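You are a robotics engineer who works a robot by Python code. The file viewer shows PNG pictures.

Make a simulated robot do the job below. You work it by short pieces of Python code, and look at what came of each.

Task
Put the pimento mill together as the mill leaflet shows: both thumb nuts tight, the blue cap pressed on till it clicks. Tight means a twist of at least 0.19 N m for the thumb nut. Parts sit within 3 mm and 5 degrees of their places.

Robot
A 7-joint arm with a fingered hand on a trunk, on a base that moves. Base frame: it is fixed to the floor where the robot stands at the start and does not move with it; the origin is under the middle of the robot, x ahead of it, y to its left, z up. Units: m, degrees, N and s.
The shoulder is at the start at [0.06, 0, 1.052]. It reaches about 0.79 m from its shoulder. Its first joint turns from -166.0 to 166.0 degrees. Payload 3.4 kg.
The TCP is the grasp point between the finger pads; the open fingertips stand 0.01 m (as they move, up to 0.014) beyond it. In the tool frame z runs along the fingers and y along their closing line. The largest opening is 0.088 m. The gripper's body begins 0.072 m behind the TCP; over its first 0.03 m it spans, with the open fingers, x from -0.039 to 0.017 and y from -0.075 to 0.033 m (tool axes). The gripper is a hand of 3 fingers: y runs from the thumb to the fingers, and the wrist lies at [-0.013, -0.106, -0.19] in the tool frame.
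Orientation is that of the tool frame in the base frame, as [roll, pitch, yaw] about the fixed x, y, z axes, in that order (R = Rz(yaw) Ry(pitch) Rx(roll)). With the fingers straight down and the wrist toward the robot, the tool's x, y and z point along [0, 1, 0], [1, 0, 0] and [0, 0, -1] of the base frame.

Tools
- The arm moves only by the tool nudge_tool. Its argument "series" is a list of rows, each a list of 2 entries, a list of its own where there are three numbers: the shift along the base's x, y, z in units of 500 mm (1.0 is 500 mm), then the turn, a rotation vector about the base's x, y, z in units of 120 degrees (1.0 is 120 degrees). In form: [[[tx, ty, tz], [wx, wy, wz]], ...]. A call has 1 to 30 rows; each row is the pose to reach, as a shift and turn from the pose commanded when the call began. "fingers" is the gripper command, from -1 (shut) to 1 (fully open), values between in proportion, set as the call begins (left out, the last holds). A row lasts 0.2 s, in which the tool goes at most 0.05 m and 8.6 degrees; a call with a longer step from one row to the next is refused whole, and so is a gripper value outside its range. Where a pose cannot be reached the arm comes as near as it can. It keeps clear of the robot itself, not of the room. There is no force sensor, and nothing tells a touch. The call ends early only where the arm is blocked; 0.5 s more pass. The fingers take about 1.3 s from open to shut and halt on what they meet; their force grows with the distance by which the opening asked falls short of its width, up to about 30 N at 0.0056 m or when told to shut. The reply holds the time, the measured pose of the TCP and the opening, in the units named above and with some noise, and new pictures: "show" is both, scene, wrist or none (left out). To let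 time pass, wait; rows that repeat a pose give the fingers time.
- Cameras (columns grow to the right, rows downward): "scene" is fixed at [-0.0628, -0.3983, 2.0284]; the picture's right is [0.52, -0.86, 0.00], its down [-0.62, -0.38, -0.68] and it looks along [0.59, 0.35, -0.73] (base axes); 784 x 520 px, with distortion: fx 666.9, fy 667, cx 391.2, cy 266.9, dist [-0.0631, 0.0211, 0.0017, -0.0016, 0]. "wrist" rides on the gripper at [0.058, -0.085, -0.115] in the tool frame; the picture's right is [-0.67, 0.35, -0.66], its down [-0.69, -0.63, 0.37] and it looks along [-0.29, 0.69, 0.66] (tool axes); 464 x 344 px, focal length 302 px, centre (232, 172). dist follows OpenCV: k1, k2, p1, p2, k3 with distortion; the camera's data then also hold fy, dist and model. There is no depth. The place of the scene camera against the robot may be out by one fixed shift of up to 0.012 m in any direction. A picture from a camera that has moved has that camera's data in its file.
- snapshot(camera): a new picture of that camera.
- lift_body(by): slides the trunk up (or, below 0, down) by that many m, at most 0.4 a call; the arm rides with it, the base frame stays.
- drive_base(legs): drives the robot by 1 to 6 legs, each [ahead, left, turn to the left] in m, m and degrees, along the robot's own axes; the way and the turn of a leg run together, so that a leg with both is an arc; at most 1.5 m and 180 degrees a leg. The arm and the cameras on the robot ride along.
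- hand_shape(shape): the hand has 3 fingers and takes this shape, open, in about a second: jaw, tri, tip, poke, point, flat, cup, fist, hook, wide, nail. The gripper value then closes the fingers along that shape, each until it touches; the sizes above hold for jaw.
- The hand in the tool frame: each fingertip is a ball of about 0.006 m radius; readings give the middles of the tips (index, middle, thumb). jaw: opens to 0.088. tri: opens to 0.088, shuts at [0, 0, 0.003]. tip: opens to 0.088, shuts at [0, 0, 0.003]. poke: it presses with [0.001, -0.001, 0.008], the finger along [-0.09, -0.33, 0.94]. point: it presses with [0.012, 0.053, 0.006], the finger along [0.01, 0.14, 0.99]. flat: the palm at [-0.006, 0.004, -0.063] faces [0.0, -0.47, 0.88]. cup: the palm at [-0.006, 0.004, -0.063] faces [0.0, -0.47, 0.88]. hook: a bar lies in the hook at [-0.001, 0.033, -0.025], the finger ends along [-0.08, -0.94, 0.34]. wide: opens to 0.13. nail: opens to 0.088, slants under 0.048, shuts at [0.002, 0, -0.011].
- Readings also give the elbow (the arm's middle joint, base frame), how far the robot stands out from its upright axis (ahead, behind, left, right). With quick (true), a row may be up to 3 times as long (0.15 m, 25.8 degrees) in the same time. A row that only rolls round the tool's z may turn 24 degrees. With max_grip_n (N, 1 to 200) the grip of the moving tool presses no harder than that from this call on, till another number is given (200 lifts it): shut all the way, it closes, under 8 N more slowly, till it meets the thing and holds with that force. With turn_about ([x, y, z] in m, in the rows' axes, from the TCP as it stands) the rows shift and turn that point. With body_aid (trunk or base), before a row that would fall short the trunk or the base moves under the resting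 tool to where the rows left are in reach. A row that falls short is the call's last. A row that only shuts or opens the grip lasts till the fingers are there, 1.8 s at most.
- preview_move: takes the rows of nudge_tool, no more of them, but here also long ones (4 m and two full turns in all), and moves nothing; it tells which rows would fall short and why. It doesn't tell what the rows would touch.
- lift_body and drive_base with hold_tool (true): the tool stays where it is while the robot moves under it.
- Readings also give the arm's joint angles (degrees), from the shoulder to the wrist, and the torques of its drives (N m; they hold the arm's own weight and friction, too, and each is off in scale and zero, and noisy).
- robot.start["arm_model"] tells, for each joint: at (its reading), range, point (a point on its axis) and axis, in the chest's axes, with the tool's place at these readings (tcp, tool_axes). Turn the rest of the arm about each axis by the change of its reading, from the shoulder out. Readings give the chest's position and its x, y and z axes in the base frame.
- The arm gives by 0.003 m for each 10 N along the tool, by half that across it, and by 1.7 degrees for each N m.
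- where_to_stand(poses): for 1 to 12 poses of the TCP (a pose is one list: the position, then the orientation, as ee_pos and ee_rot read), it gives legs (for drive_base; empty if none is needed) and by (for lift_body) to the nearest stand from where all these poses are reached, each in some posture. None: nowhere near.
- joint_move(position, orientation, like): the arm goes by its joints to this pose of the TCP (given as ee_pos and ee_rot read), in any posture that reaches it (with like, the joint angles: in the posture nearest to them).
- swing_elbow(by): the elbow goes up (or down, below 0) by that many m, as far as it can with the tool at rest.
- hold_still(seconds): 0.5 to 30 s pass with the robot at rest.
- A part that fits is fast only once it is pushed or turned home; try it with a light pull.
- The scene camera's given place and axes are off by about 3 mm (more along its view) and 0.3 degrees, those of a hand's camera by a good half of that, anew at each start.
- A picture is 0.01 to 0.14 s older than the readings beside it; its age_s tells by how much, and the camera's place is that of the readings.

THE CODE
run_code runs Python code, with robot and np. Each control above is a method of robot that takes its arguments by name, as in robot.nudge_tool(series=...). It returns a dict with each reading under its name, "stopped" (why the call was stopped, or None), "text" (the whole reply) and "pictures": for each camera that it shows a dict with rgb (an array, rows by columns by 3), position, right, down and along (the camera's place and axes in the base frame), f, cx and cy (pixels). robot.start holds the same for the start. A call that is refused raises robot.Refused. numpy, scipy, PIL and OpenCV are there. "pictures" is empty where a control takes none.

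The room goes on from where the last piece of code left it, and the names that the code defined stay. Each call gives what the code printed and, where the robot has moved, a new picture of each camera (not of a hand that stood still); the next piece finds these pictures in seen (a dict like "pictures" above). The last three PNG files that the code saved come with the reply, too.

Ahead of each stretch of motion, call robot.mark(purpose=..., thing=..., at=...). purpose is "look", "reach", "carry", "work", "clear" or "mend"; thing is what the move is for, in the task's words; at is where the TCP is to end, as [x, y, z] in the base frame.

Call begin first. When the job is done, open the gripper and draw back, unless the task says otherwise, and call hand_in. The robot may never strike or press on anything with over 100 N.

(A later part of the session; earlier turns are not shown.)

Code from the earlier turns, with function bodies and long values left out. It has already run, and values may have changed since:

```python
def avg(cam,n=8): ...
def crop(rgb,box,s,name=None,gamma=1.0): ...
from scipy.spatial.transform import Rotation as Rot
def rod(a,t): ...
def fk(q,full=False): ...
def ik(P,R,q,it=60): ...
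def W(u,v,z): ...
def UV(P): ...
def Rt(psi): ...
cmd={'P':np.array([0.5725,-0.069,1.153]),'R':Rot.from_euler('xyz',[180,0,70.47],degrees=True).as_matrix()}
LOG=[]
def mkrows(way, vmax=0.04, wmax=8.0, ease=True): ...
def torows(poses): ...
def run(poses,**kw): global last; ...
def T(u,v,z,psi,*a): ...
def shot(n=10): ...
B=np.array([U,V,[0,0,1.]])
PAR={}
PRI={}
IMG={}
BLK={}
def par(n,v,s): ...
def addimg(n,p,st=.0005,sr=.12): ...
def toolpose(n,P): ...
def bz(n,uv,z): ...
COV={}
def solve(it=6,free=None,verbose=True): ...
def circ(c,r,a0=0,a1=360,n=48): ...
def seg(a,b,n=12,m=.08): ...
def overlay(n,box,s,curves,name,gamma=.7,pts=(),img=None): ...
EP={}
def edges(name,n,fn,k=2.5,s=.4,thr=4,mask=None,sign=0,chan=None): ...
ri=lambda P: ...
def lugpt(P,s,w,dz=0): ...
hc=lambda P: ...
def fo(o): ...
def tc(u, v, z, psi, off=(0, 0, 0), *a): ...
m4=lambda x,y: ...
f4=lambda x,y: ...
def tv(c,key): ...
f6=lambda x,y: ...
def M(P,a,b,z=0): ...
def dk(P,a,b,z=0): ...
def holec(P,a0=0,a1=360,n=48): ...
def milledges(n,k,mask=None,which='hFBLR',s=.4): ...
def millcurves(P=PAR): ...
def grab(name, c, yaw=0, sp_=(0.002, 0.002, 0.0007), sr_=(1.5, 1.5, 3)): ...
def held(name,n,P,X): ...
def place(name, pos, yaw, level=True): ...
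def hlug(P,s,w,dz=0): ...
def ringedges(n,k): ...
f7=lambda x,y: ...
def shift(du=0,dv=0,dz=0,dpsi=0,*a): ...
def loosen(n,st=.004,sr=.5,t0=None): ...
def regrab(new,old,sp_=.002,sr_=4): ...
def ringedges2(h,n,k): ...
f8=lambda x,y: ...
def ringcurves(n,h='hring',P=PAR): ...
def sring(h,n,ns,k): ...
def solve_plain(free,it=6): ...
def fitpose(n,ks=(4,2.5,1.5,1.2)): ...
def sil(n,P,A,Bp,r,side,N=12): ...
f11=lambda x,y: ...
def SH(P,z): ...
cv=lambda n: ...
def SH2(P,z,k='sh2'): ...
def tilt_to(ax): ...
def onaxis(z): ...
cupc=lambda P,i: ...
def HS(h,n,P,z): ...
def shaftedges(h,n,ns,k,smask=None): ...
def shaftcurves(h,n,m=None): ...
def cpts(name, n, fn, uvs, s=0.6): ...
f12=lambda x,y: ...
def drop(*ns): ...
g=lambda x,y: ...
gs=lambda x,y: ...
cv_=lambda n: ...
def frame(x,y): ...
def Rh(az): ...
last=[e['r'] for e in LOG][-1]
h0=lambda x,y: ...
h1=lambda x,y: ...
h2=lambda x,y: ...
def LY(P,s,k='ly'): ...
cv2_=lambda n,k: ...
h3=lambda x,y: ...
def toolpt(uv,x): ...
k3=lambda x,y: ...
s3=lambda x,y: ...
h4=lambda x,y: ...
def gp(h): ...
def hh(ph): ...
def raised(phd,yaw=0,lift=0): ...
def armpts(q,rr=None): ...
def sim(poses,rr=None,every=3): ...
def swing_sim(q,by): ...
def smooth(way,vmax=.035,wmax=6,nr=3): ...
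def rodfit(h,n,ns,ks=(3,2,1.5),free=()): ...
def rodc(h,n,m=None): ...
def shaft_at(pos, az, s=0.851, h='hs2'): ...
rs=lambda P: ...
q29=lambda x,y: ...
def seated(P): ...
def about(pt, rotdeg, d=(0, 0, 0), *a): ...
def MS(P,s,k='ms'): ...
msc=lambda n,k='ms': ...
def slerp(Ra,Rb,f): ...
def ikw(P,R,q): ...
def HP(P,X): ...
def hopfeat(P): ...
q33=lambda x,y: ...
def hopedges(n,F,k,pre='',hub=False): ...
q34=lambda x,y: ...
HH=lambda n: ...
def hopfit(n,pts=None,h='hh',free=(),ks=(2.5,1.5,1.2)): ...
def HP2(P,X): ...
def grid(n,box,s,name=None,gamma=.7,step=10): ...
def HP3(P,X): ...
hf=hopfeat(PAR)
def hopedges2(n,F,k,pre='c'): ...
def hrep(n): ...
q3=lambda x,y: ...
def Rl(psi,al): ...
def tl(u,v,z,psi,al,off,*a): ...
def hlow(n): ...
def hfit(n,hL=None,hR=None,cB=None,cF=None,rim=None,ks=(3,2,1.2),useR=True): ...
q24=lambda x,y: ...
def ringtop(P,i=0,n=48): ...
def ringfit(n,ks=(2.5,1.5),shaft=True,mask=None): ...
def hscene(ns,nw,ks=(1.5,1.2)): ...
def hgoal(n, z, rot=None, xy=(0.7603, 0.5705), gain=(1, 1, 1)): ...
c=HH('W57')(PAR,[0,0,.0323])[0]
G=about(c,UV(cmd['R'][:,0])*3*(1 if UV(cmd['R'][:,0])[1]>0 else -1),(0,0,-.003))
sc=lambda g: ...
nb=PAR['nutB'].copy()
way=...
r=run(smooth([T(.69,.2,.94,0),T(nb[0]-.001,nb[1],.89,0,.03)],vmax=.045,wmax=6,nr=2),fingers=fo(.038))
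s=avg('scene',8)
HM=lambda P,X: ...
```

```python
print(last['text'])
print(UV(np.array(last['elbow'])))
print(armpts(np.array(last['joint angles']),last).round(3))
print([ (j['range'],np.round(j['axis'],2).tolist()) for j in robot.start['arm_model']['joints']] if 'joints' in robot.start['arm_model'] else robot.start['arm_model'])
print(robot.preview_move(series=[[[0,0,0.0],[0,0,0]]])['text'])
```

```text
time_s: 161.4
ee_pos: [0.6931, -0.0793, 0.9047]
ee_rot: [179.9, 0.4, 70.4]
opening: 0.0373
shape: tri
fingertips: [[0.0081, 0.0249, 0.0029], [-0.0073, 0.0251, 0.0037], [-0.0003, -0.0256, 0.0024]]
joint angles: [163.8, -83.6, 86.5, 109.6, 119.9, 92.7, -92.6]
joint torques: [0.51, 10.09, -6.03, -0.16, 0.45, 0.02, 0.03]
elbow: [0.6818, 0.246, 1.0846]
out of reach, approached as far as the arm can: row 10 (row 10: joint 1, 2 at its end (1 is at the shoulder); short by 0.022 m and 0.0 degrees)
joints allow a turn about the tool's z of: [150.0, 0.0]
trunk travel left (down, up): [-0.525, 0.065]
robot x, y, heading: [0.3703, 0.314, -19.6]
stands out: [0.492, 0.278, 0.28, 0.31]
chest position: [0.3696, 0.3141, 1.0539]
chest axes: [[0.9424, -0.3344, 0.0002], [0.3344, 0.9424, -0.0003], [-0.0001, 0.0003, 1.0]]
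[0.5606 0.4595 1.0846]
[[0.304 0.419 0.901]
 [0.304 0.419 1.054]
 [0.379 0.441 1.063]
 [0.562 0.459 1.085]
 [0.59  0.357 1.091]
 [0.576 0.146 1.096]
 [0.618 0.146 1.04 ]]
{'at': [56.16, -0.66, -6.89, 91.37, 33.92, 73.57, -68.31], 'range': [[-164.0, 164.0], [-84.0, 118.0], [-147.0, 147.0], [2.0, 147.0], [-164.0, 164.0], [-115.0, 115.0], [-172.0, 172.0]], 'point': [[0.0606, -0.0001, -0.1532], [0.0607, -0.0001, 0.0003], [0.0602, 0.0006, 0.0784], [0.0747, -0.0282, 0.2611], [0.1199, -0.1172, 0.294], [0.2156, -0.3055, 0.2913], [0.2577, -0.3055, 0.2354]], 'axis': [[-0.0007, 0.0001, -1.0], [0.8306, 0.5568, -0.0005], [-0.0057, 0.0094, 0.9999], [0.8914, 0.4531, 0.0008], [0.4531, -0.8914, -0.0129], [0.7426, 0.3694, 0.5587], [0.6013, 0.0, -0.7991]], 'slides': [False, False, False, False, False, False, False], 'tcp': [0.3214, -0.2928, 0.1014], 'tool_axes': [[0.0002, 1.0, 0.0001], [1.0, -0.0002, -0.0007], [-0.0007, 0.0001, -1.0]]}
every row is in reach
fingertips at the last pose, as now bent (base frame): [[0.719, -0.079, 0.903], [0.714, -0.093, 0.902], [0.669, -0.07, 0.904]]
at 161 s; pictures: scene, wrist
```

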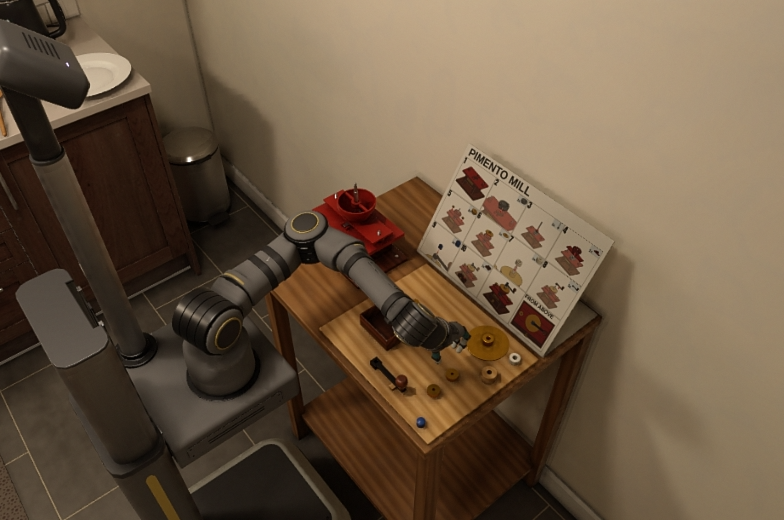

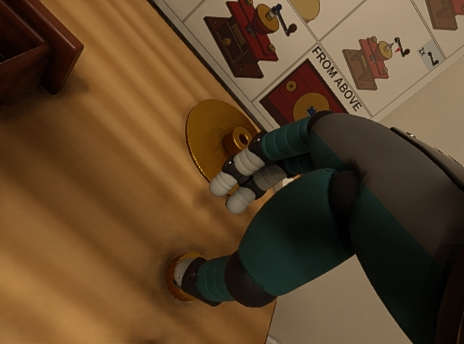

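```python
rr=last; q0=np.array(rr['joint angles']); C=np.array(rr['chest axes']).T; cp=np.array(rr['chest position'])
def fkw(q):
    p,R=fk(q); return B@(C@p+cp),B@C@R
def ikt(pose,q): return ik(C.T@(pose[0]-cp),C.T@pose[1],q,300)
print(fkw(q0)[0],UV(np.array(rr['ee_pos'])))
def jpath(qa,qb,n=10):
    for f in np.linspace(0,1,n+1):
        q=qa+(qb-qa)*f; p,R=fkw(q); a=armpts(q,rr); print('%.1f'%f,'tcp',p.round(3),'z-axis',R[:,2].round(2),'elbow',a[3].round(2),'wrist',a[5].round(2))
for like in ([28,28,18,104,-35,14,24],[70,45,45,95,-20,10,-20],[100,60,60,95,0,10,-50]):
    qb,ok=ikt(T(.6743,.1345,.93,0),like); print(qb.round(),ok); jpath(q0,qb)
print([ (UV(l['P']).round(2).tolist(),np.round(l['r']['joint angles']).astype(int).tolist()) for l in LOG[:40:2]])
```

```text
[0.5647 0.1265 1.1555] [0.6798 0.1566 0.9047]
[129. -58.  62. 123. -30. -25.  63.] True
0.0 tcp [0.565 0.126 1.155] z-axis [-0. -0. -1.] elbow [0.32 0.39 1.32] wrist [0.46 0.11 1.35]
0.1 tcp [0.544 0.076 1.119] z-axis [-0.17 -0.06 -0.98] elbow [0.33 0.38 1.31] wrist [0.47 0.11 1.32]
0.2 tcp [0.528 0.026 1.098] z-axis [-0.27 -0.16 -0.95] elbow [0.33 0.37 1.31] wrist [0.49 0.1  1.3 ]
0.3 tcp [ 0.524 -0.018  1.092] z-axis [-0.32 -0.29 -0.9 ] elbow [0.34 0.37 1.31] wrist [0.5  0.1  1.27]
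0.4 tcp [ 0.538 -0.052  1.093] z-axis [-0.31 -0.44 -0.84] elbow [0.35 0.36 1.31] wrist [0.51 0.1  1.25]
0.5 tcp [ 0.57  -0.069  1.094] z-axis [-0.22 -0.57 -0.79] elbow [0.37 0.36 1.3 ] wrist [0.52 0.1  1.23]
0.6 tcp [ 0.614 -0.066  1.086] z-axis [-0.07 -0.64 -0.77] elbow [0.38 0.35 1.3 ] wrist [0.53 0.1  1.2 ]
0.7 tcp [ 0.66  -0.038  1.063] z-axis [ 0.08 -0.61 -0.79] elbow [0.39 0.35 1.29] wrist [0.54 0.1  1.18]
0.8 tcp [0.692 0.009 1.024] z-axis [ 0.19 -0.47 -0.86] elbow [0.4  0.35 1.29] wrist [0.55 0.11 1.16]
0.9 tcp [0.699 0.07  0.976] z-axis [ 0.17 -0.25 -0.95] elbow [0.41 0.35 1.28] wrist [0.56 0.11 1.14]
1.0 tcp [0.674 0.135 0.93 ] z-axis [ 0. -0. -1.] elbow [0.43 0.35 1.28] wrist [0.57 0.12 1.12]
[102. -38.  24. 123.  -6. -46.  57.] True
0.0 tcp [0.565 0.126 1.155] z-axis [-0. -0. -1.] elbow [0.32 0.39 1.32] wrist [0.46 0.11 1.35]
0.1 tcp [0.549 0.066 1.109] z-axis [-0.14 -0.05 -0.99] elbow [0.33 0.38 1.31] wrist [0.47 0.1  1.31]
0.2 tcp [0.534 0.01  1.077] z-axis [-0.24 -0.14 -0.96] elbow [0.35 0.36 1.31] wrist [0.49 0.08 1.28]
0.3 tcp [ 0.529 -0.038  1.06 ] z-axis [-0.3  -0.28 -0.91] elbow [0.37 0.35 1.3 ] wrist [0.5  0.08 1.24]
0.4 tcp [ 0.541 -0.074  1.055] z-axis [-0.29 -0.44 -0.85] elbow [0.38 0.35 1.29] wrist [0.51 0.08 1.21]
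0.5 tcp [ 0.573 -0.091  1.054] z-axis [-0.21 -0.58 -0.79] elbow [0.41 0.35 1.29] wrist [0.53 0.08 1.18]
0.6 tcp [ 0.618 -0.085  1.047] z-axis [-0.06 -0.66 -0.75] elbow [0.43 0.35 1.28] wrist [0.54 0.08 1.16]
0.7 tcp [ 0.664 -0.053  1.028] z-axis [ 0.11 -0.62 -0.77] elbow [0.45 0.36 1.27] wrist [0.54 0.09 1.14]
0.8 tcp [0.695 0.001 0.996] z-axis [ 0.21 -0.48 -0.85] elbow [0.47 0.37 1.26] wrist [0.55 0.1  1.13]
0.9 tcp [0.699 0.067 0.959] z-axis [ 0.18 -0.25 -0.95] elbow [0.48 0.39 1.24] wrist [0.56 0.11 1.12]
1.0 tcp [0.674 0.135 0.93 ] z-axis [ 0.  0. -1.] elbow [0.5  0.41 1.23] wrist [0.57 0.12 1.12]
[ 99. -29.  16. 123.   1. -54.  57.] True
0.0 tcp [0.565 0.126 1.155] z-axis [-0. -0. -1.] elbow [0.32 0.39 1.32] wrist [0.46 0.11 1.35]
0.1 tcp [0.55  0.061 1.104] z-axis [-0.14 -0.04 -0.99] elbow [0.33 0.37 1.31] wrist [0.47 0.09 1.31]
0.2 tcp [0.534 0.003 1.066] z-axis [-0.24 -0.13 -0.96] elbow [0.35 0.36 1.3 ] wrist [0.49 0.08 1.26]
0.3 tcp [ 0.527 -0.047  1.045] z-axis [-0.3  -0.27 -0.92] elbow [0.37 0.35 1.3 ] wrist [0.5  0.07 1.23]
0.4 tcp [ 0.538 -0.084  1.038] z-axis [-0.29 -0.43 -0.85] elbow [0.4  0.34 1.29] wrist [0.51 0.07 1.19]
0.5 tcp [ 0.569 -0.102  1.037] z-axis [-0.21 -0.59 -0.78] elbow [0.42 0.34 1.28] wrist [0.52 0.07 1.16]
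0.6 tcp [ 0.615 -0.095  1.03 ] z-axis [-0.06 -0.67 -0.74] elbow [0.45 0.35 1.26] wrist [0.53 0.07 1.14]
0.7 tcp [ 0.661 -0.061  1.013] z-axis [ 0.11 -0.63 -0.76] elbow [0.47 0.36 1.25] wrist [0.54 0.08 1.12]
0.8 tcp [ 0.693 -0.005  0.984] z-axis [ 0.22 -0.48 -0.85] elbow [0.49 0.38 1.24] wrist [0.55 0.09 1.12]
0.9 tcp [0.698 0.064 0.953] z-axis [ 0.18 -0.25 -0.95] elbow [0.51 0.4  1.22] wrist [0.56 0.11 1.11]
1.0 tcp [0.674 0.135 0.93 ] z-axis [ 0.  0. -1.] elbow [0.52 0.42 1.2 ] wrist [0.57 0.12 1.12]
[([0.6, 0.19, 1.1], [52, 12, -2, 86, 36, 92, -107]), ([0.66, 0.2, 0.87], [48, 29, 2, 107, 51, 48, -115]), ([0.66, 0.2, 0.87], [48, 30, 2, 107, 51, 48, -115]), ([0.76, 0.57, 0.96], [4, 40, 49, 86, -66, 84, 117]), ([0.76, 0.57, 0.95], [4, 41, 48, 86, -67, 82, 118]), ([0.76, 0.57, 0.95], [3, 41, 48, 86, -67, 82, 118]), ([0.73, 0.09, 0.97], [78, 43, 48, 79, -7, 41, -42]), ([0.73, 0.09, 1.01], [78, 40, 49, 75, -6, 47, -41]), ([0.73, 0.08, 0.97], [81, 46, 50, 78, -4, 43, -46]), ([0.73, 0.08, 0.97], [81, 46, 50, 78, -4, 43, -46]), ([0.73, 0.17, 1.08], [81, 24, 56, 84, 0, 49, -34]), ([0.73, 0.19, 0.86], [66, 35, 37, 109, -12, 8, -32]), ([0.73, 0.19, 0.88], [68, 32, 40, 109, -11, 11, -32]), ([0.73, 0.18, 0.86], [69, 38, 40, 107, -13, 10, -36]), ([0.73, 0.18, 0.86], [69, 37, 40, 108, -13, 10, -36]), ([0.73, 0.19, 0.86], [62, 34, 33, 110, -10, 6, -29]), ([0.73, 0.18, 0.89], [84, 53, 56, 94, -4, 33, -37]), ([0.76, 0.38, 1.07], [102, 93, 91, 130, 36, -5, -38]), ([0.76, 0.57, 0.99], [62, 101, 74, 137, -22, -70, 2]), ([0.76, 0.57, 0.98], [62, 101, 73, 137, -23, -70, 3])]
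at 161 s; pictures: none, as the robot has not moved
```

```python
q0=np.array(robot.start['arm_model']['at'])
qn=np.array(rr['joint angles'])
print(fkw(qn)[0],UV(np.array(rr['ee_pos'])))
for like in ([28,28,18,104,-35,14,24],[70,45,45,95,-20,10,-20]):
    qb,ok=ikt(T(.6743,.1345,.93,0),like); print(qb.round(),ok); jpath(qn,qb)
```

```text
[0.6821 0.1573 0.9059] [0.6798 0.1566 0.9047]
[100.  42.  66. 105. -21.  29. -34.] True
0.0 tcp [0.682 0.157 0.906] z-axis [ 0.   -0.01 -1.  ] elbow [0.56 0.46 1.09] wrist [0.58 0.15 1.1 ]
0.1 tcp [0.692 0.182 0.954] z-axis [-0.03  0.   -1.  ] elbow [0.54 0.48 1.14] wrist [0.59 0.17 1.15]
0.2 tcp [0.688 0.2   0.998] z-axis [-0.05  0.01 -1.  ] elbow [0.51 0.5  1.19] wrist [0.59 0.19 1.19]
0.3 tcp [0.674 0.208 1.034] z-axis [-0.07  0.01 -1.  ] elbow [0.47 0.5  1.24] wrist [0.58 0.2  1.23]
0.4 tcp [0.655 0.205 1.059] z-axis [-0.08  0.01 -1.  ] elbow [0.43 0.49 1.28] wrist [0.56 0.2  1.26]
0.5 tcp [0.637 0.193 1.071] z-axis [-0.09  0.01 -1.  ] elbow [0.39 0.46 1.3 ] wrist [0.55 0.19 1.27]
0.6 tcp [0.624 0.174 1.069] z-axis [-0.09  0.   -1.  ] elbow [0.35 0.42 1.31] wrist [0.53 0.18 1.27]
0.7 tcp [0.62  0.153 1.053] z-axis [-0.08 -0.01 -1.  ] elbow [0.32 0.38 1.31] wrist [0.53 0.16 1.25]
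0.8 tcp [0.627 0.135 1.023] z-axis [-0.07 -0.01 -1.  ] elbow [0.3  0.33 1.3 ] wrist [0.53 0.14 1.22]
0.9 tcp [0.646 0.127 0.981] z-axis [-0.04 -0.01 -1.  ] elbow [0.29 0.28 1.28] wrist [0.55 0.12 1.17]
1.0 tcp [0.674 0.135 0.93 ] z-axis [ 0. -0. -1.] elbow [0.3  0.23 1.24] wrist [0.57 0.12 1.12]
[100.  41.  65. 105. -18.  29. -36.] True
0.0 tcp [0.682 0.157 0.906] z-axis [ 0.   -0.01 -1.  ] elbow [0.56 0.46 1.09] wrist [0.58 0.15 1.1 ]
0.1 tcp [0.692 0.182 0.955] z-axis [-0.02 -0.   -1.  ] elbow [0.54 0.48 1.14] wrist [0.59 0.17 1.15]
0.2 tcp [0.689 0.199 1.   ] z-axis [-0.04  0.   -1.  ] elbow [0.51 0.5  1.19] wrist [0.59 0.19 1.19]
0.3 tcp [0.676 0.207 1.036] z-axis [-0.06  0.   -1.  ] elbow [0.47 0.5  1.24] wrist [0.58 0.2  1.23]
0.4 tcp [0.658 0.205 1.062] z-axis [-0.07 -0.   -1.  ] elbow [0.43 0.49 1.27] wrist [0.56 0.21 1.26]
0.5 tcp [0.64  0.193 1.074] z-axis [-0.07 -0.   -1.  ] elbow [0.39 0.46 1.3 ] wrist [0.55 0.2  1.27]
0.6 tcp [0.627 0.174 1.072] z-axis [-0.07 -0.01 -1.  ] elbow [0.35 0.43 1.31] wrist [0.53 0.18 1.27]
0.7 tcp [0.623 0.153 1.055] z-axis [-0.07 -0.01 -1.  ] elbow [0.32 0.38 1.31] wrist [0.53 0.16 1.25]
0.8 tcp [0.629 0.135 1.025] z-axis [-0.06 -0.01 -1.  ] elbow [0.3  0.33 1.3 ] wrist [0.53 0.14 1.22]
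0.9 tcp [0.647 0.127 0.982] z-axis [-0.03 -0.01 -1.  ] elbow [0.3  0.28 1.28] wrist [0.55 0.12 1.18]
1.0 tcp [0.674 0.135 0.93 ] z-axis [ 0. -0. -1.] elbow [0.3  0.24 1.24] wrist [0.57 0.12 1.12]
at 161 s; pictures: none, as the robot has not moved
```

```python
qb,ok=ikt(T(.6743,.1345,.925,0),[60,38,30,105,-12,15,-30])
for _ in range(1): print(qb.round(),ok)
def jm(pose,like):
    global last
    r=robot.joint_move(position=pose[0].tolist(),orientation=Rot.from_matrix(pose[1]).as_euler('xyz',degrees=True).tolist(),like=list(map(float,like))); last=r
    cmd['P'],cmd['R']=pose[0].copy(),pose[1].copy()
    LOG.append(dict(P=cmd['P'].copy(),R=cmd['R'].copy(),r={k:v for k,v in r.items() if k!='pictures'}))
    print(r['text']); print('err',(UV(np.array(r['ee_pos'])-cmd['P'])*1000).round(1)); return r
qb=np.array([60,38,30,105,-12,15,-30.]); jpath(qn,qb,5)
robot.mark(purpose='mend',thing='thumb nut',at=W(.6743,.1345,.925).tolist())
r=jm(T(.6743,.1345,.925,0),qb)
addimg('W60',shot(6)); grid('W60',(100,150,340,344),4,'a.png')
```

```text
[ 94.  35.  56. 105.  -2.  27. -49.] True
0.0 tcp [0.682 0.157 0.906] z-axis [ 0.   -0.01 -1.  ] elbow [0.56 0.46 1.09] wrist [0.58 0.15 1.1 ]
0.2 tcp [0.713 0.217 1.042] z-axis [ 0.04 -0.11 -0.99] elbow [0.5  0.52 1.19] wrist [0.6  0.23 1.23]
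0.4 tcp [0.683 0.221 1.127] z-axis [ 0.1  -0.14 -0.99] elbow [0.4  0.52 1.28] wrist [0.56 0.25 1.3 ]
0.6 tcp [0.66  0.174 1.115] z-axis [ 0.1  -0.09 -0.99] elbow [0.34 0.44 1.31] wrist [0.54 0.2  1.29]
0.8 tcp [0.681 0.141 1.006] z-axis [-0.   -0.05 -1.  ] elbow [0.34 0.34 1.3 ] wrist [0.58 0.16 1.2 ]
1.0 tcp [0.715 0.184 0.836] z-axis [-0.13 -0.08 -0.99] elbow [0.41 0.27 1.24] wrist [0.64 0.19 1.04]
time_s: 165.2
ee_pos: [0.6805, -0.0988, 0.926]
ee_rot: [-179.8, -0.1, 70.6]
opening: 0.0373
shape: tri
fingertips: [[0.0081, 0.0249, 0.0029], [-0.0073, 0.0251, 0.0037], [-0.0003, -0.0256, 0.0024]]
joint angles: [87.7, 31.3, 48.0, 104.7, 9.4, 28.0, -56.9]
joint torques: [0.38, -8.34, 2.86, -3.62, 0.25, -0.34, 0.0]
elbow: [0.4042, 0.1412, 1.2614]
trunk travel left (down, up): [-0.525, 0.065]
robot x, y, heading: [0.3703, 0.314, -19.6]
stands out: [0.487, 0.278, 0.28, 0.351]
chest position: [0.3676, 0.3127, 1.0508]
chest axes: [[0.9425, -0.3343, 0.0005], [0.3343, 0.9425, 0.0001], [-0.0005, 0.0001, 1.0]]
err [ 0.1 -0.5  1. ]
at 165 s; pictures: scene, wrist, a.png
```

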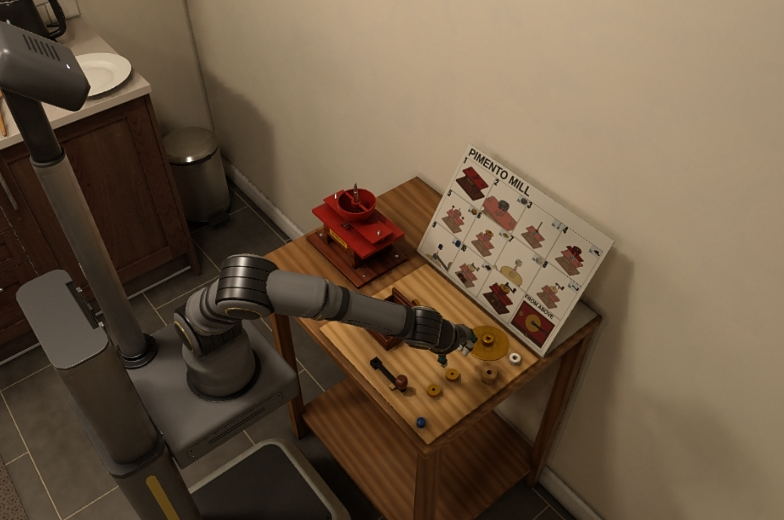

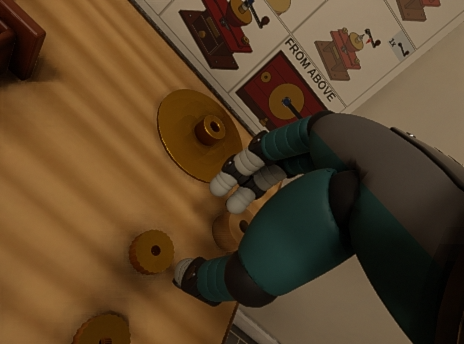

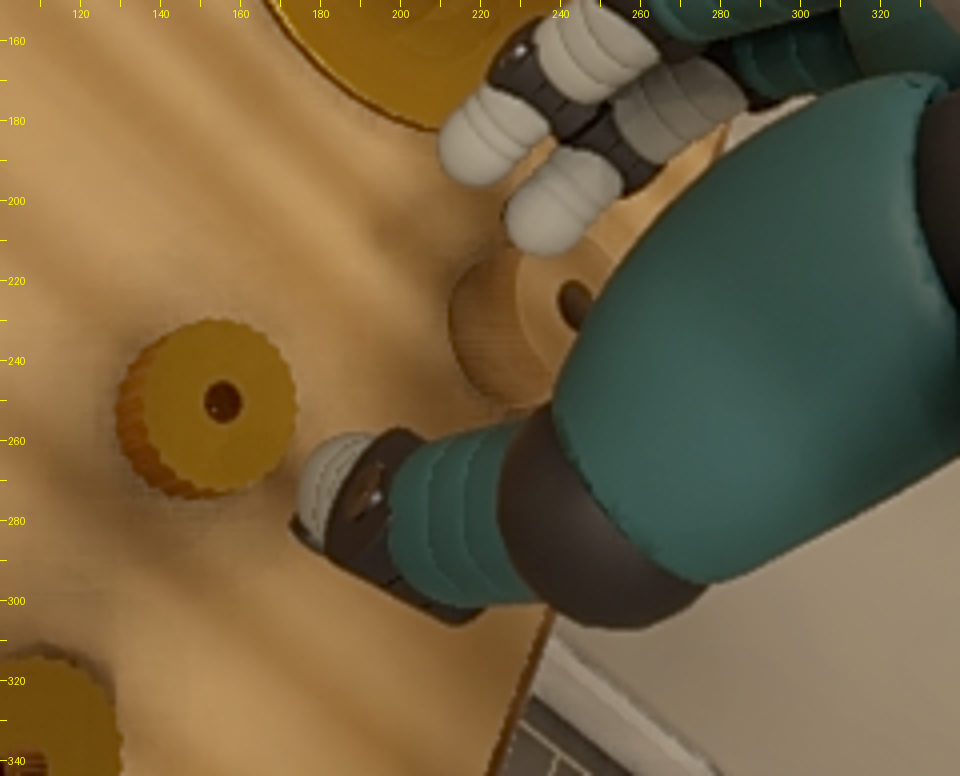

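```python
par('nd',[.0145,.0033,.013],[.002,.001,.003])   # outer r, hole r, height
def nutfeat(P): 
    r,h,H=P['nd']; return dict(top=lambda a=0,b=360,n=40:circ([0,0,0],r,a,b,n),hole=lambda a=0,b=360,n=14:circ([0,0,0],h,a,b,n),bot=lambda a=0,b=360,n=40:circ([0,0,-H],r,a,b,n))
NB=lambda P,X:np.atleast_2d(X)+P['nB']
print(bz('W60',(155.7,250.5),.865))
par('nB',[*bz('W60',(155.7,250.5),.865)],[.003,.003,.0007])
PRI['t_W60']=(np.array([0,0,.0008]),np.array([.0001,.0001,.0004]))
for k in(3,2,1.5):
    edges('ntop','W60',lambda P:NB(P,nutfeat(P)['top']()),k=k,s=.6); edges('nhole','W60',lambda P:NB(P,nutfeat(P)['hole']()),k=k); edges('nbot','W60',lambda P:NB(P,nutfeat(P)['bot'](75,215,16)),k=k,s=.6)
    solve(2,free=['nB','nd','t_W60'])
print(PAR['nB'],PAR['nd'],COV['nB'],COV['nd'],PAR['nutB'])
overlay('W60',(115,215,195,290),12,[NB(PAR,f()) for f in nutfeat(PAR).values()],'a.png')
s=avg('scene',8); addimg('S60',s)
for k in(1.5,1.2):
    edges('srim','S60',lambda P:HM(P,hopfeat(P)['rimo'](-60,100,24)),k=k); edges('seL','S60',lambda P:HM(P,hopfeat(P)['eL']()),k=k)
    edges('seF','S60',lambda P:HM(P,hopfeat(P)['eB'](-.098,-.05)),k=k); solve(2,free=['hm'])
print(PAR['hm'],COV['hm'])
overlay('S60',(300,160,420,265),8,[HM(PAR,f()) for f in hf.values()]+millcurves()[1:2],'b.png')
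```

```text
[0.6753 0.1353 0.865 ]
rms 0.95 64
rms 0.64 65
rms 0.49 62
[0.6756 0.1349 0.865 ] [0.0135 0.0032 0.0176] [0.0004 0.0003 0.0007] [0.0001 0.0001 0.0006] [0.6753 0.1345 0.8649]
rms 0.62 48
rms 0.64 48
[0.7597 0.5701 0.9534 0.0139] [0.0006 0.0008 0.0008 0.006 ]
at 165 s; pictures: a.png, b.png
```

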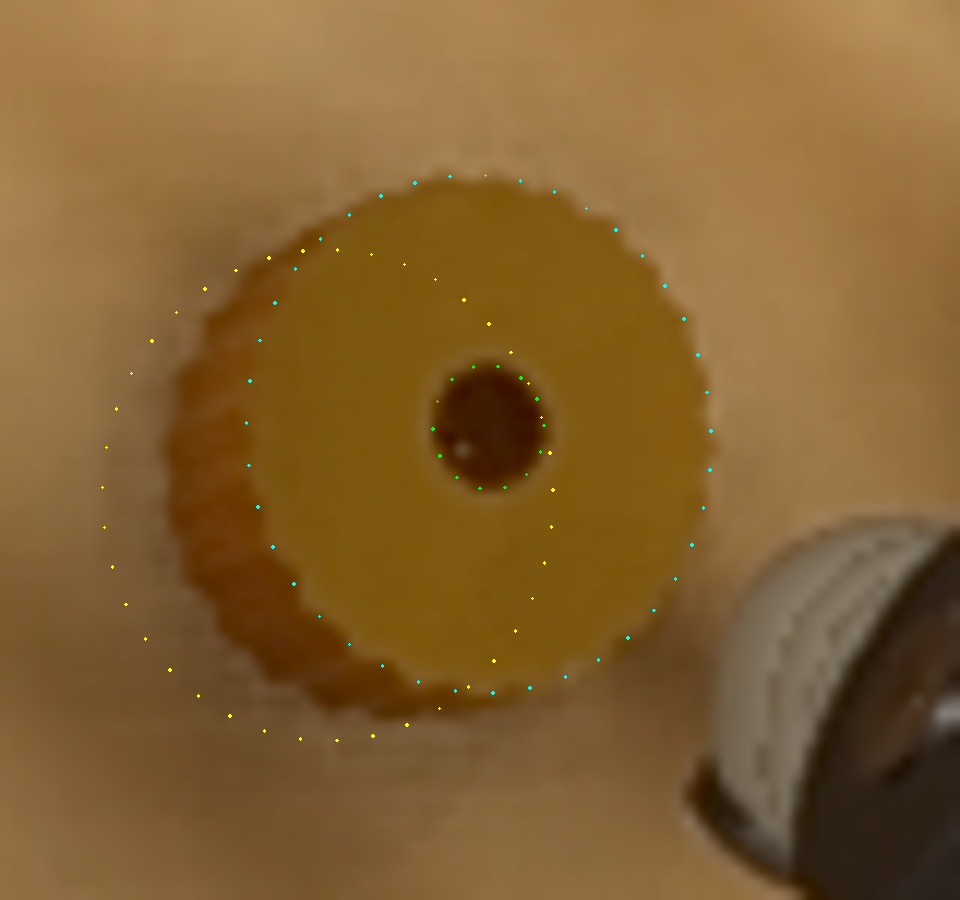

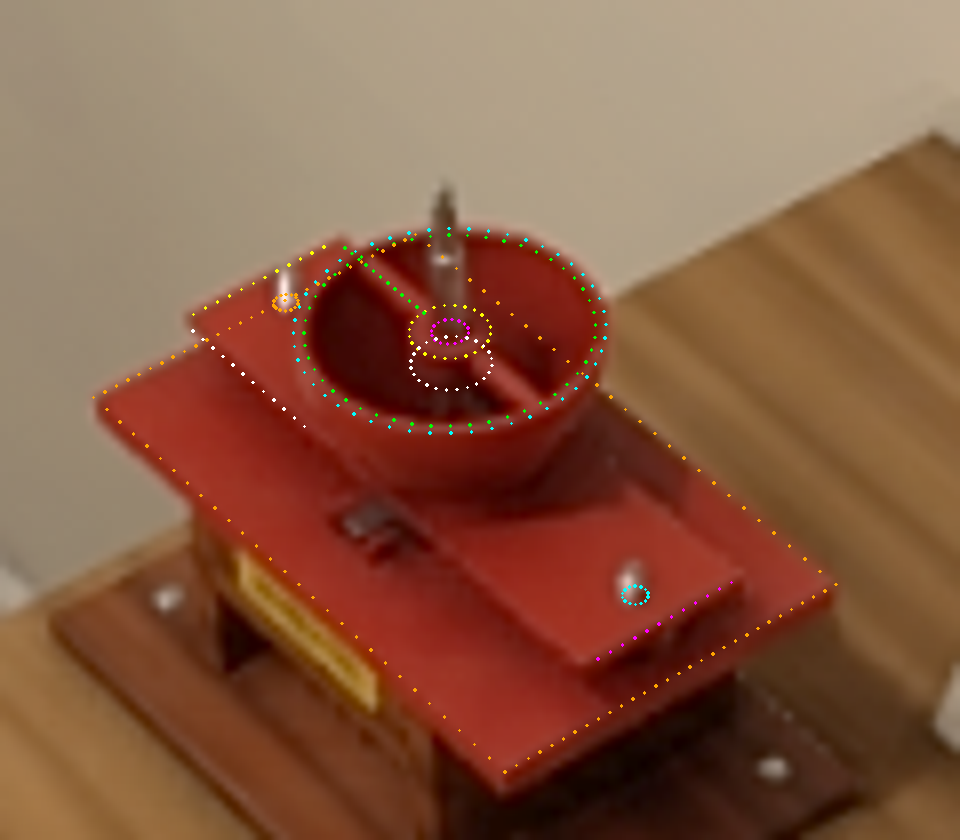

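```python
PAR['nd'][2]=.010; PRI['nd']=(PAR['nd'].copy(),np.array([.0002,.0002,.002])); BLK.pop(('nbot','W60'),None)
nB=PAR['nB'].copy()
G=tc(nB[0],nB[1],.8595,0,(0,.0008,.0027))
robot.mark(purpose='reach',thing='thumb nut',at=G[0].tolist())
r=run(smooth([G],vmax=.016,nr=2))
addimg('W61',shot(4)); PRI['t_W61']=(np.array([0,0,.0008]),np.ones(3)*.001)
def nutedges(n,F,k,pre='n'):
    edges(pre+'top',n,lambda P:F(P,nutfeat(P)['top']()),k=k,s=.6,mask=lambda x,y:y<252 and x<236 or x<190); edges(pre+'hole',n,lambda P:F(P,nutfeat(P)['hole']()),k=k)
for k in(3,2,1.5): nutedges('W61',NB,k); solve(2,free=['t_W61'],verbose=False)
t,R=toolpose('W61',PAR); print('nut top in tool',((nB-t)@R*1000).round(2))
overlay('W61',(160,170,280,300),8,[NB(PAR,f()) for f in nutfeat(PAR).values()],'a.png')
```

```text
t 167.0 cmd [0.6748 0.1349 0.8622] psi 0.0 err mm [-0.6  0.9  1.2] deg [0.1 0.2 0.1] open 0.0373 
   q [84.7, 39.9, 44.3, 106.3, 6.8, 19.2, -59.6] tau [0.08, -9.62, 3.42, -3.11, 0.14, -0.33, 0.05] chest z 1.0508
nut top in tool [-0.61  1.06 -1.88]
at 167 s; pictures: scene, wrist, a.png
```

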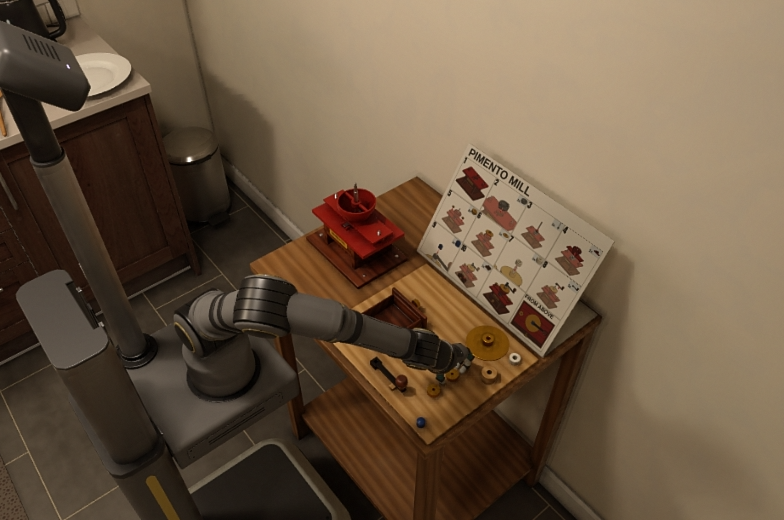

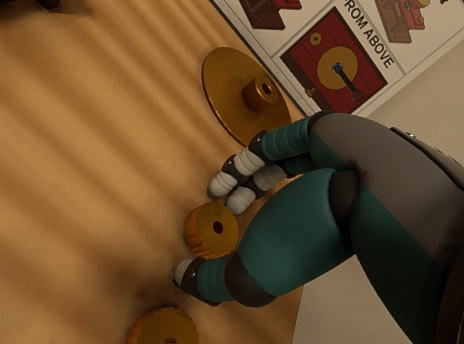

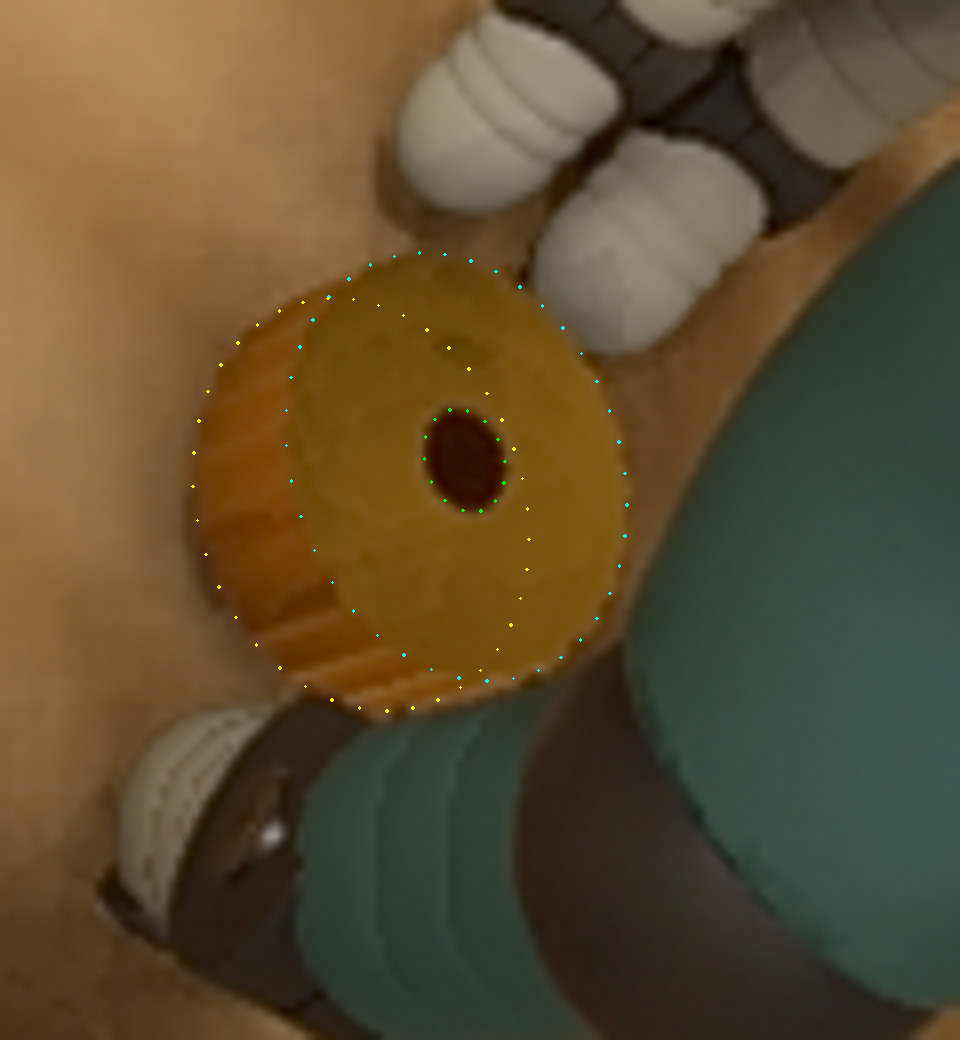

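```python
G=shift(dv=-.0005,du=.0002)
r=run([G]*2,fingers=-1,max_grip_n=7); print((np.array(r['fingertips'])*1000).round(1))
grab('nh',nB-[0,0,.0009],0)
robot.mark(purpose='carry',thing='thumb nut',at=W(.7597,.4851,.978).tolist())
r=run(smooth([shift(dz=.018)+(.008,),shift(du=.006,dv=.025,dz=.055,dpsi=5)],vmax=.02,nr=2)); print((np.array(r['fingertips'])*1000).round(1))
addimg('W62',shot(4))
NH=lambda n:(lambda P,X:held('nh',n,P,X))
overlay('W62',(160,170,280,300),8,[NH('W62')(PAR,f()) for f in nutfeat(PAR).values()],'a.png')
```

```text
t 168.6 cmd [0.675  0.1344 0.8622] psi 0.0 err mm [-1.1 -0.8  0.4] deg [ 0.   0.  -0.1] open 0.0214 
   q [84.7, 40.0, 44.3, 106.2, 6.7, 19.3, -59.6] tau [0.03, -9.13, 3.19, -3.16, 0.18, -0.23, 0.07] chest z 1.0508
[[  7.1  17.2   2.5]
 [ -7.2  16.8   3.8]
 [ -0.5 -18.5   2. ]]
t 170.6 cmd [0.681  0.1594 0.9172] psi 5.0 err mm [ 1.  -0.  -0.9] deg [-0.21  0.08 -0.2 ] open 0.0208 
   q [87.6, 31.9, 50.3, 107.2, 9.2, 27.0, -59.4] tau [-0.22, -8.15, 2.73, -4.18, 0.18, -0.15, 0.06] chest z 1.0508
[[  7.9  15.4   2.8]
 [ -7.   16.1   3.4]
 [  1.6 -16.8   3.1]]
at 171 s; pictures: scene, wrist, a.png
```

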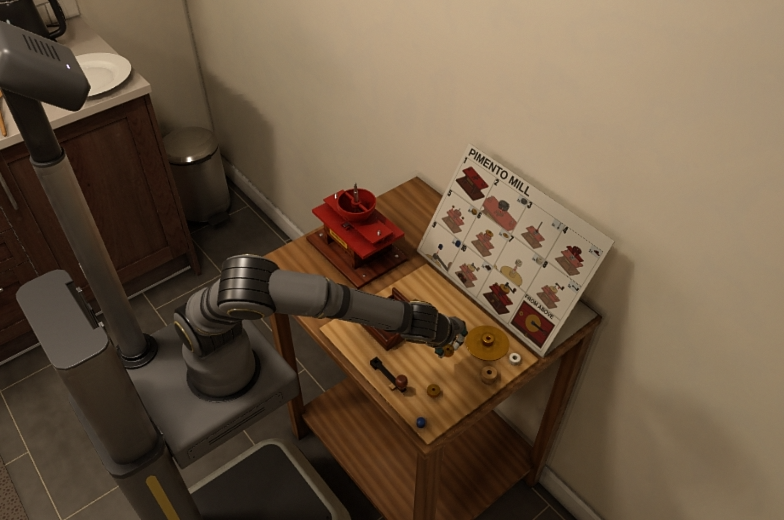

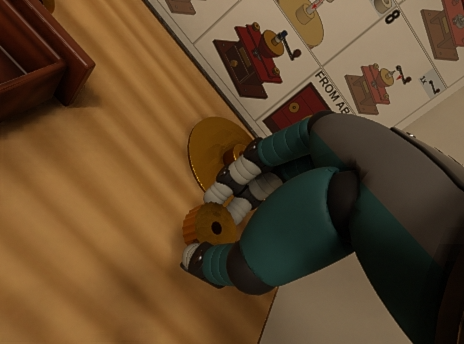

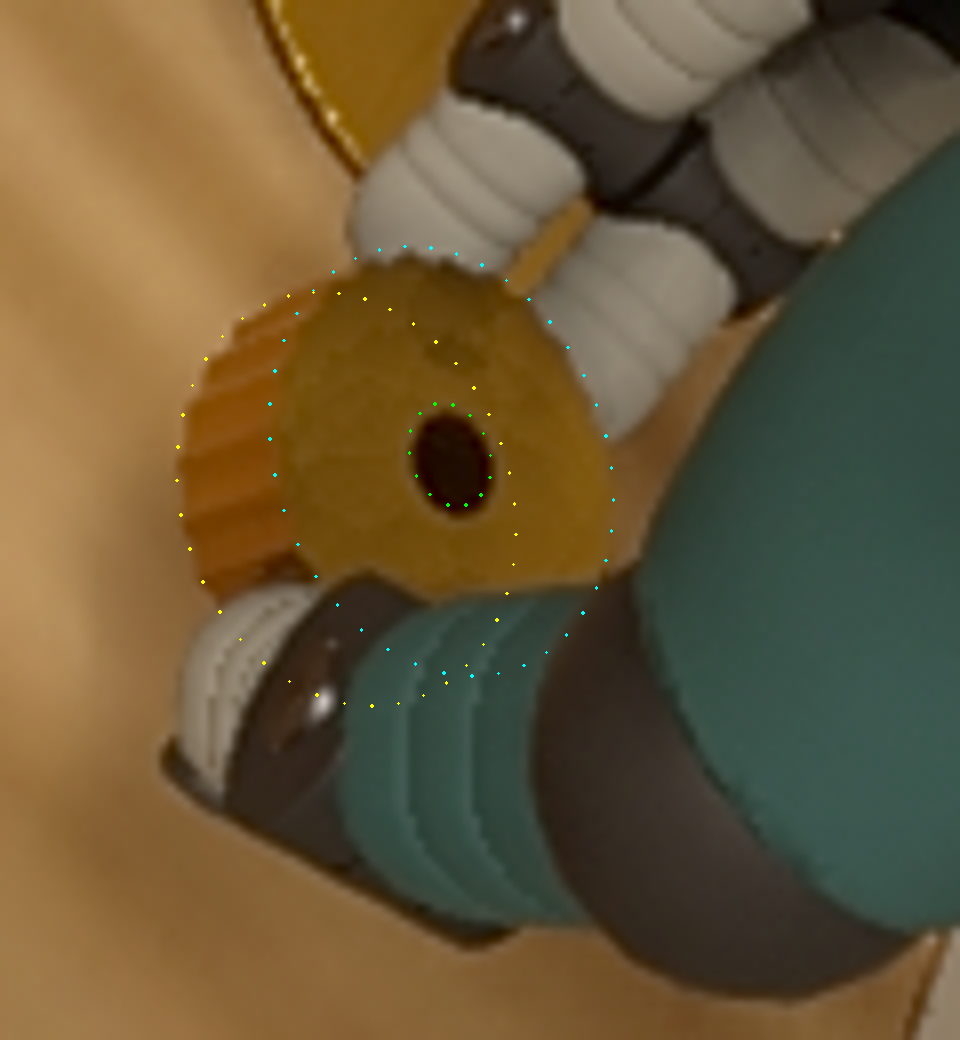

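```python
def nfit(n,ks=(2.5,1.5)):
    for k in [k for k in BLK if 'nh_t' in BLK[k][1]]: BLK.pop(k); EP.pop(k,None)
    F=NH(n)
    for k in ks:
        edges('nhtop',n,lambda P:F(P,nutfeat(P)['top'](n=60)),k=k,s=.6,mask=lambda x,y:y<240); edges('nhhole',n,lambda P:F(P,nutfeat(P)['hole']()+[0,0,.0003]),k=k)
        edges('nhbot',n,lambda P:F(P,nutfeat(P)['bot'](n=60)),k=k,s=.6,mask=lambda x,y:y<242 and x<197 and y>208)
        solve(2,free=['nh_t','nh_r'],verbose=k==ks[-1])
    print('nut top in tool',(PAR['nh_t']*1000).round(2),np.degrees(PAR['nh_r']).round(1),(COV['nh_t']*1000).round(2),np.degrees(COV['nh_r']).round(1))
nfit('W62')
SR=M(PAR,0,-PAR['stud'][0],PAR['stud'][3]); SL=M(PAR,0,PAR['stud'][0],PAR['stud'][3]); print(SR,SL)
G=tc(SR[0],SR[1],SR[2]+.015+.012,44,PAR['nh_t'])
poses=smooth([T(.735,.36,.985,30),G+(.025,)],vmax=.04,wmax=6,nr=2); print(len(poses))
print(robot.preview_move(series=torows(poses+[tc(SR[0],SR[1],.97,p,PAR['nh_t']) for p in(44,20,0,-20,-40,-62)]))['text'])
r=run(poses); print((np.array(r['fingertips'])*1000).round(1))
addimg('W63',shot(6)); nfit('W63')
sc=lambda S:[circ(S,.0023,n=14),circ(S*[1,1,0]+[0,0,.9534],.0038,n=14)]
overlay('W63',(0,0,464,344),2.4,[NH('W63')(PAR,f()) for f in nutfeat(PAR).values()]+sc(SR)+[HM(PAR,f()) for f in hf.values()]+millcurves()[1:2],'a.png')
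```

```text
rms 0.37 69
nut top in tool [-0.24  0.56 -1.26] [-0.3  1.4  0.2] [0.23 0.37 0.51] [0.8 0.7 2.9]
[0.7597 0.4851 0.9655] [0.7597 0.6549 0.9655]
13
every row is in reach
fingertips at the last pose, as now bent (base frame): [[0.887, 0.19, 0.966], [0.874, 0.188, 0.966], [0.877, 0.221, 0.966]]
t 173.8 cmd [0.7591 0.4849 0.9913] psi 44.0 err mm [ 0.1 -0.  -1.7] deg [-0.14 -0.14 -0.1 ] open 0.0205 
   q [52.6, 25.2, 60.4, 103.1, 5.0, 35.8, -47.6] tau [0.51, -6.57, 3.03, -4.69, 0.29, -0.23, 0.01] chest z 1.0508
[[  7.8  17.1   2.8]
 [ -8.4  16.2   2.7]
 [ -0.5 -16.6   3.1]]
rms 0.44 69
nut top in tool [-0.36  1.   -1.18] [ 0.2 -0.2  0. ] [0.23 0.38 0.51] [0.8 0.7 2.9]
at 174 s; pictures: scene, wrist, a.png
```

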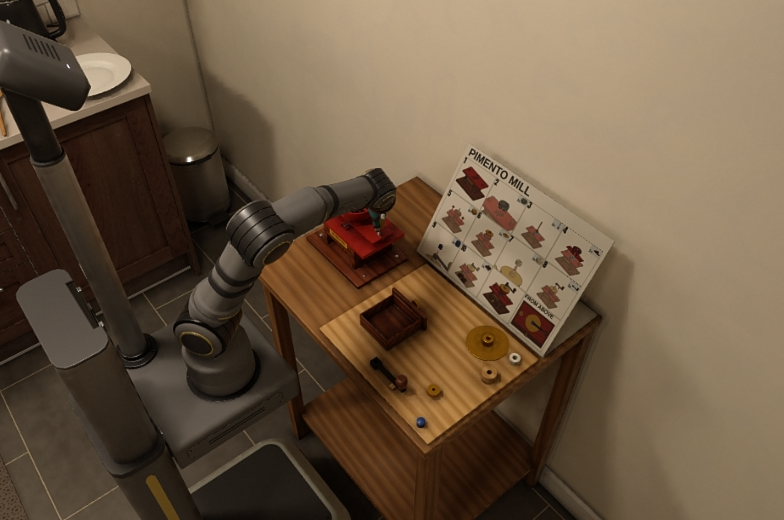

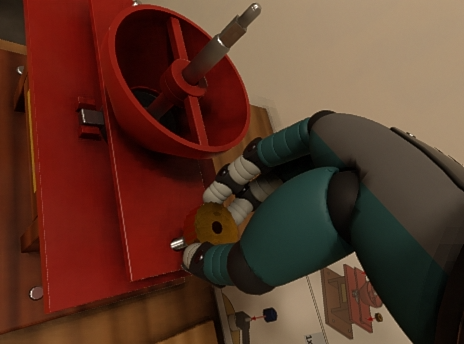

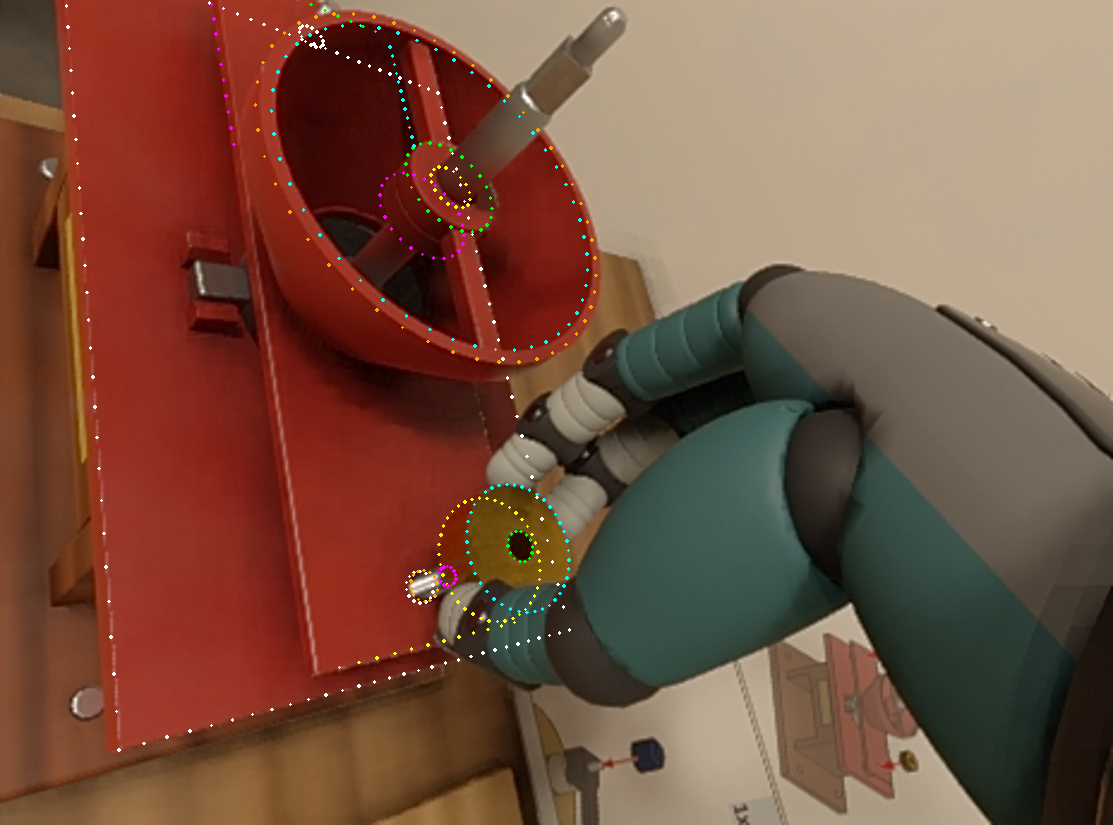

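```python
drop('S60'); par('hm',[.7597,.57,.9534,0],[.0003,.0003,.0007,.004])
def millfit(n,ks=(3,2,1.3),rimmask=None,deck='FR',dmask=None,plate='',free=('hm',),stud=0,smask=None):
    for k in ks:
        edges('mrimi',n,lambda P:HM(P,hopfeat(P)['rimi'](0,360,72)),k=k,mask=rimmask)
        milledges(n,k,dmask,deck)
        if 'F' in plate: edges('mpF',n,lambda P:HM(P,seg([-P['hd'][8],-.098,0],[-P['hd'][8],.098,0],24)),k=k,mask=dmask,sign=0)
        if stud:
            S=lambda P:M(P,0,stud*P['stud'][0],0)*[1,1,0]
            for sd in(1,-1): edges('mst%d'%sd,n,lambda P,sd=sd:sil(n,P,S(P)+[0,0,.9545],S(P)+[0,0,.9635],.003,sd,8),k=min(k,2),mask=smask)
        solve(2,free=['t_'+n,'r_'+n,*free],verbose=k==ks[-1])
    print('t',(PAR['t_'+n]*1000).round(2),(COV['t_'+n]*1000).round(2),'r',np.degrees(PAR['r_'+n]).round(2),'hm',PAR['hm'].round(4))
def pri(n,st=.0008,sr=.15):
    l=LOG[IMG[n]['log']]; r=l['r']; e=UV(np.array(r['ee_pos'])-l['P']); er=UV(Rot.from_matrix(Rot.from_euler('xyz',r['ee_rot'],degrees=True).as_matrix()@l['R'].T).as_rotvec())
    par('t_'+n,e*.5,st); par('r_'+n,er*.7,np.radians(sr))
pri('W63'); millfit('W63',stud=-1,smask=lambda x,y:x<182,dmask=lambda x,y:x<180)
print('nut top',NH('W63')(PAR,[0,0,0]),'bottom',NH('W63')(PAR,[0,0,-.015]),'stud',SR)
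overlay('W63',(150,190,250,270),10,[NH('W63')(PAR,f()) for f in nutfeat(PAR).values()]+sc(SR),'a.png')
grid('W63',(190,0,280,90),11,'b.png',step=5)
```

```text
rms 0.49 175
t [ 0.17  0.46 -1.18] [0.16 0.1  0.52] r [-0.14 -0.11 -0.02] hm [0.7599 0.5697 0.9538 0.    ]
nut top [[0.7602 0.4858 0.9913]] bottom [[0.7603 0.4857 0.9763]] stud [0.7597 0.4851 0.9655]
at 174 s; pictures: a.png, b.png
```

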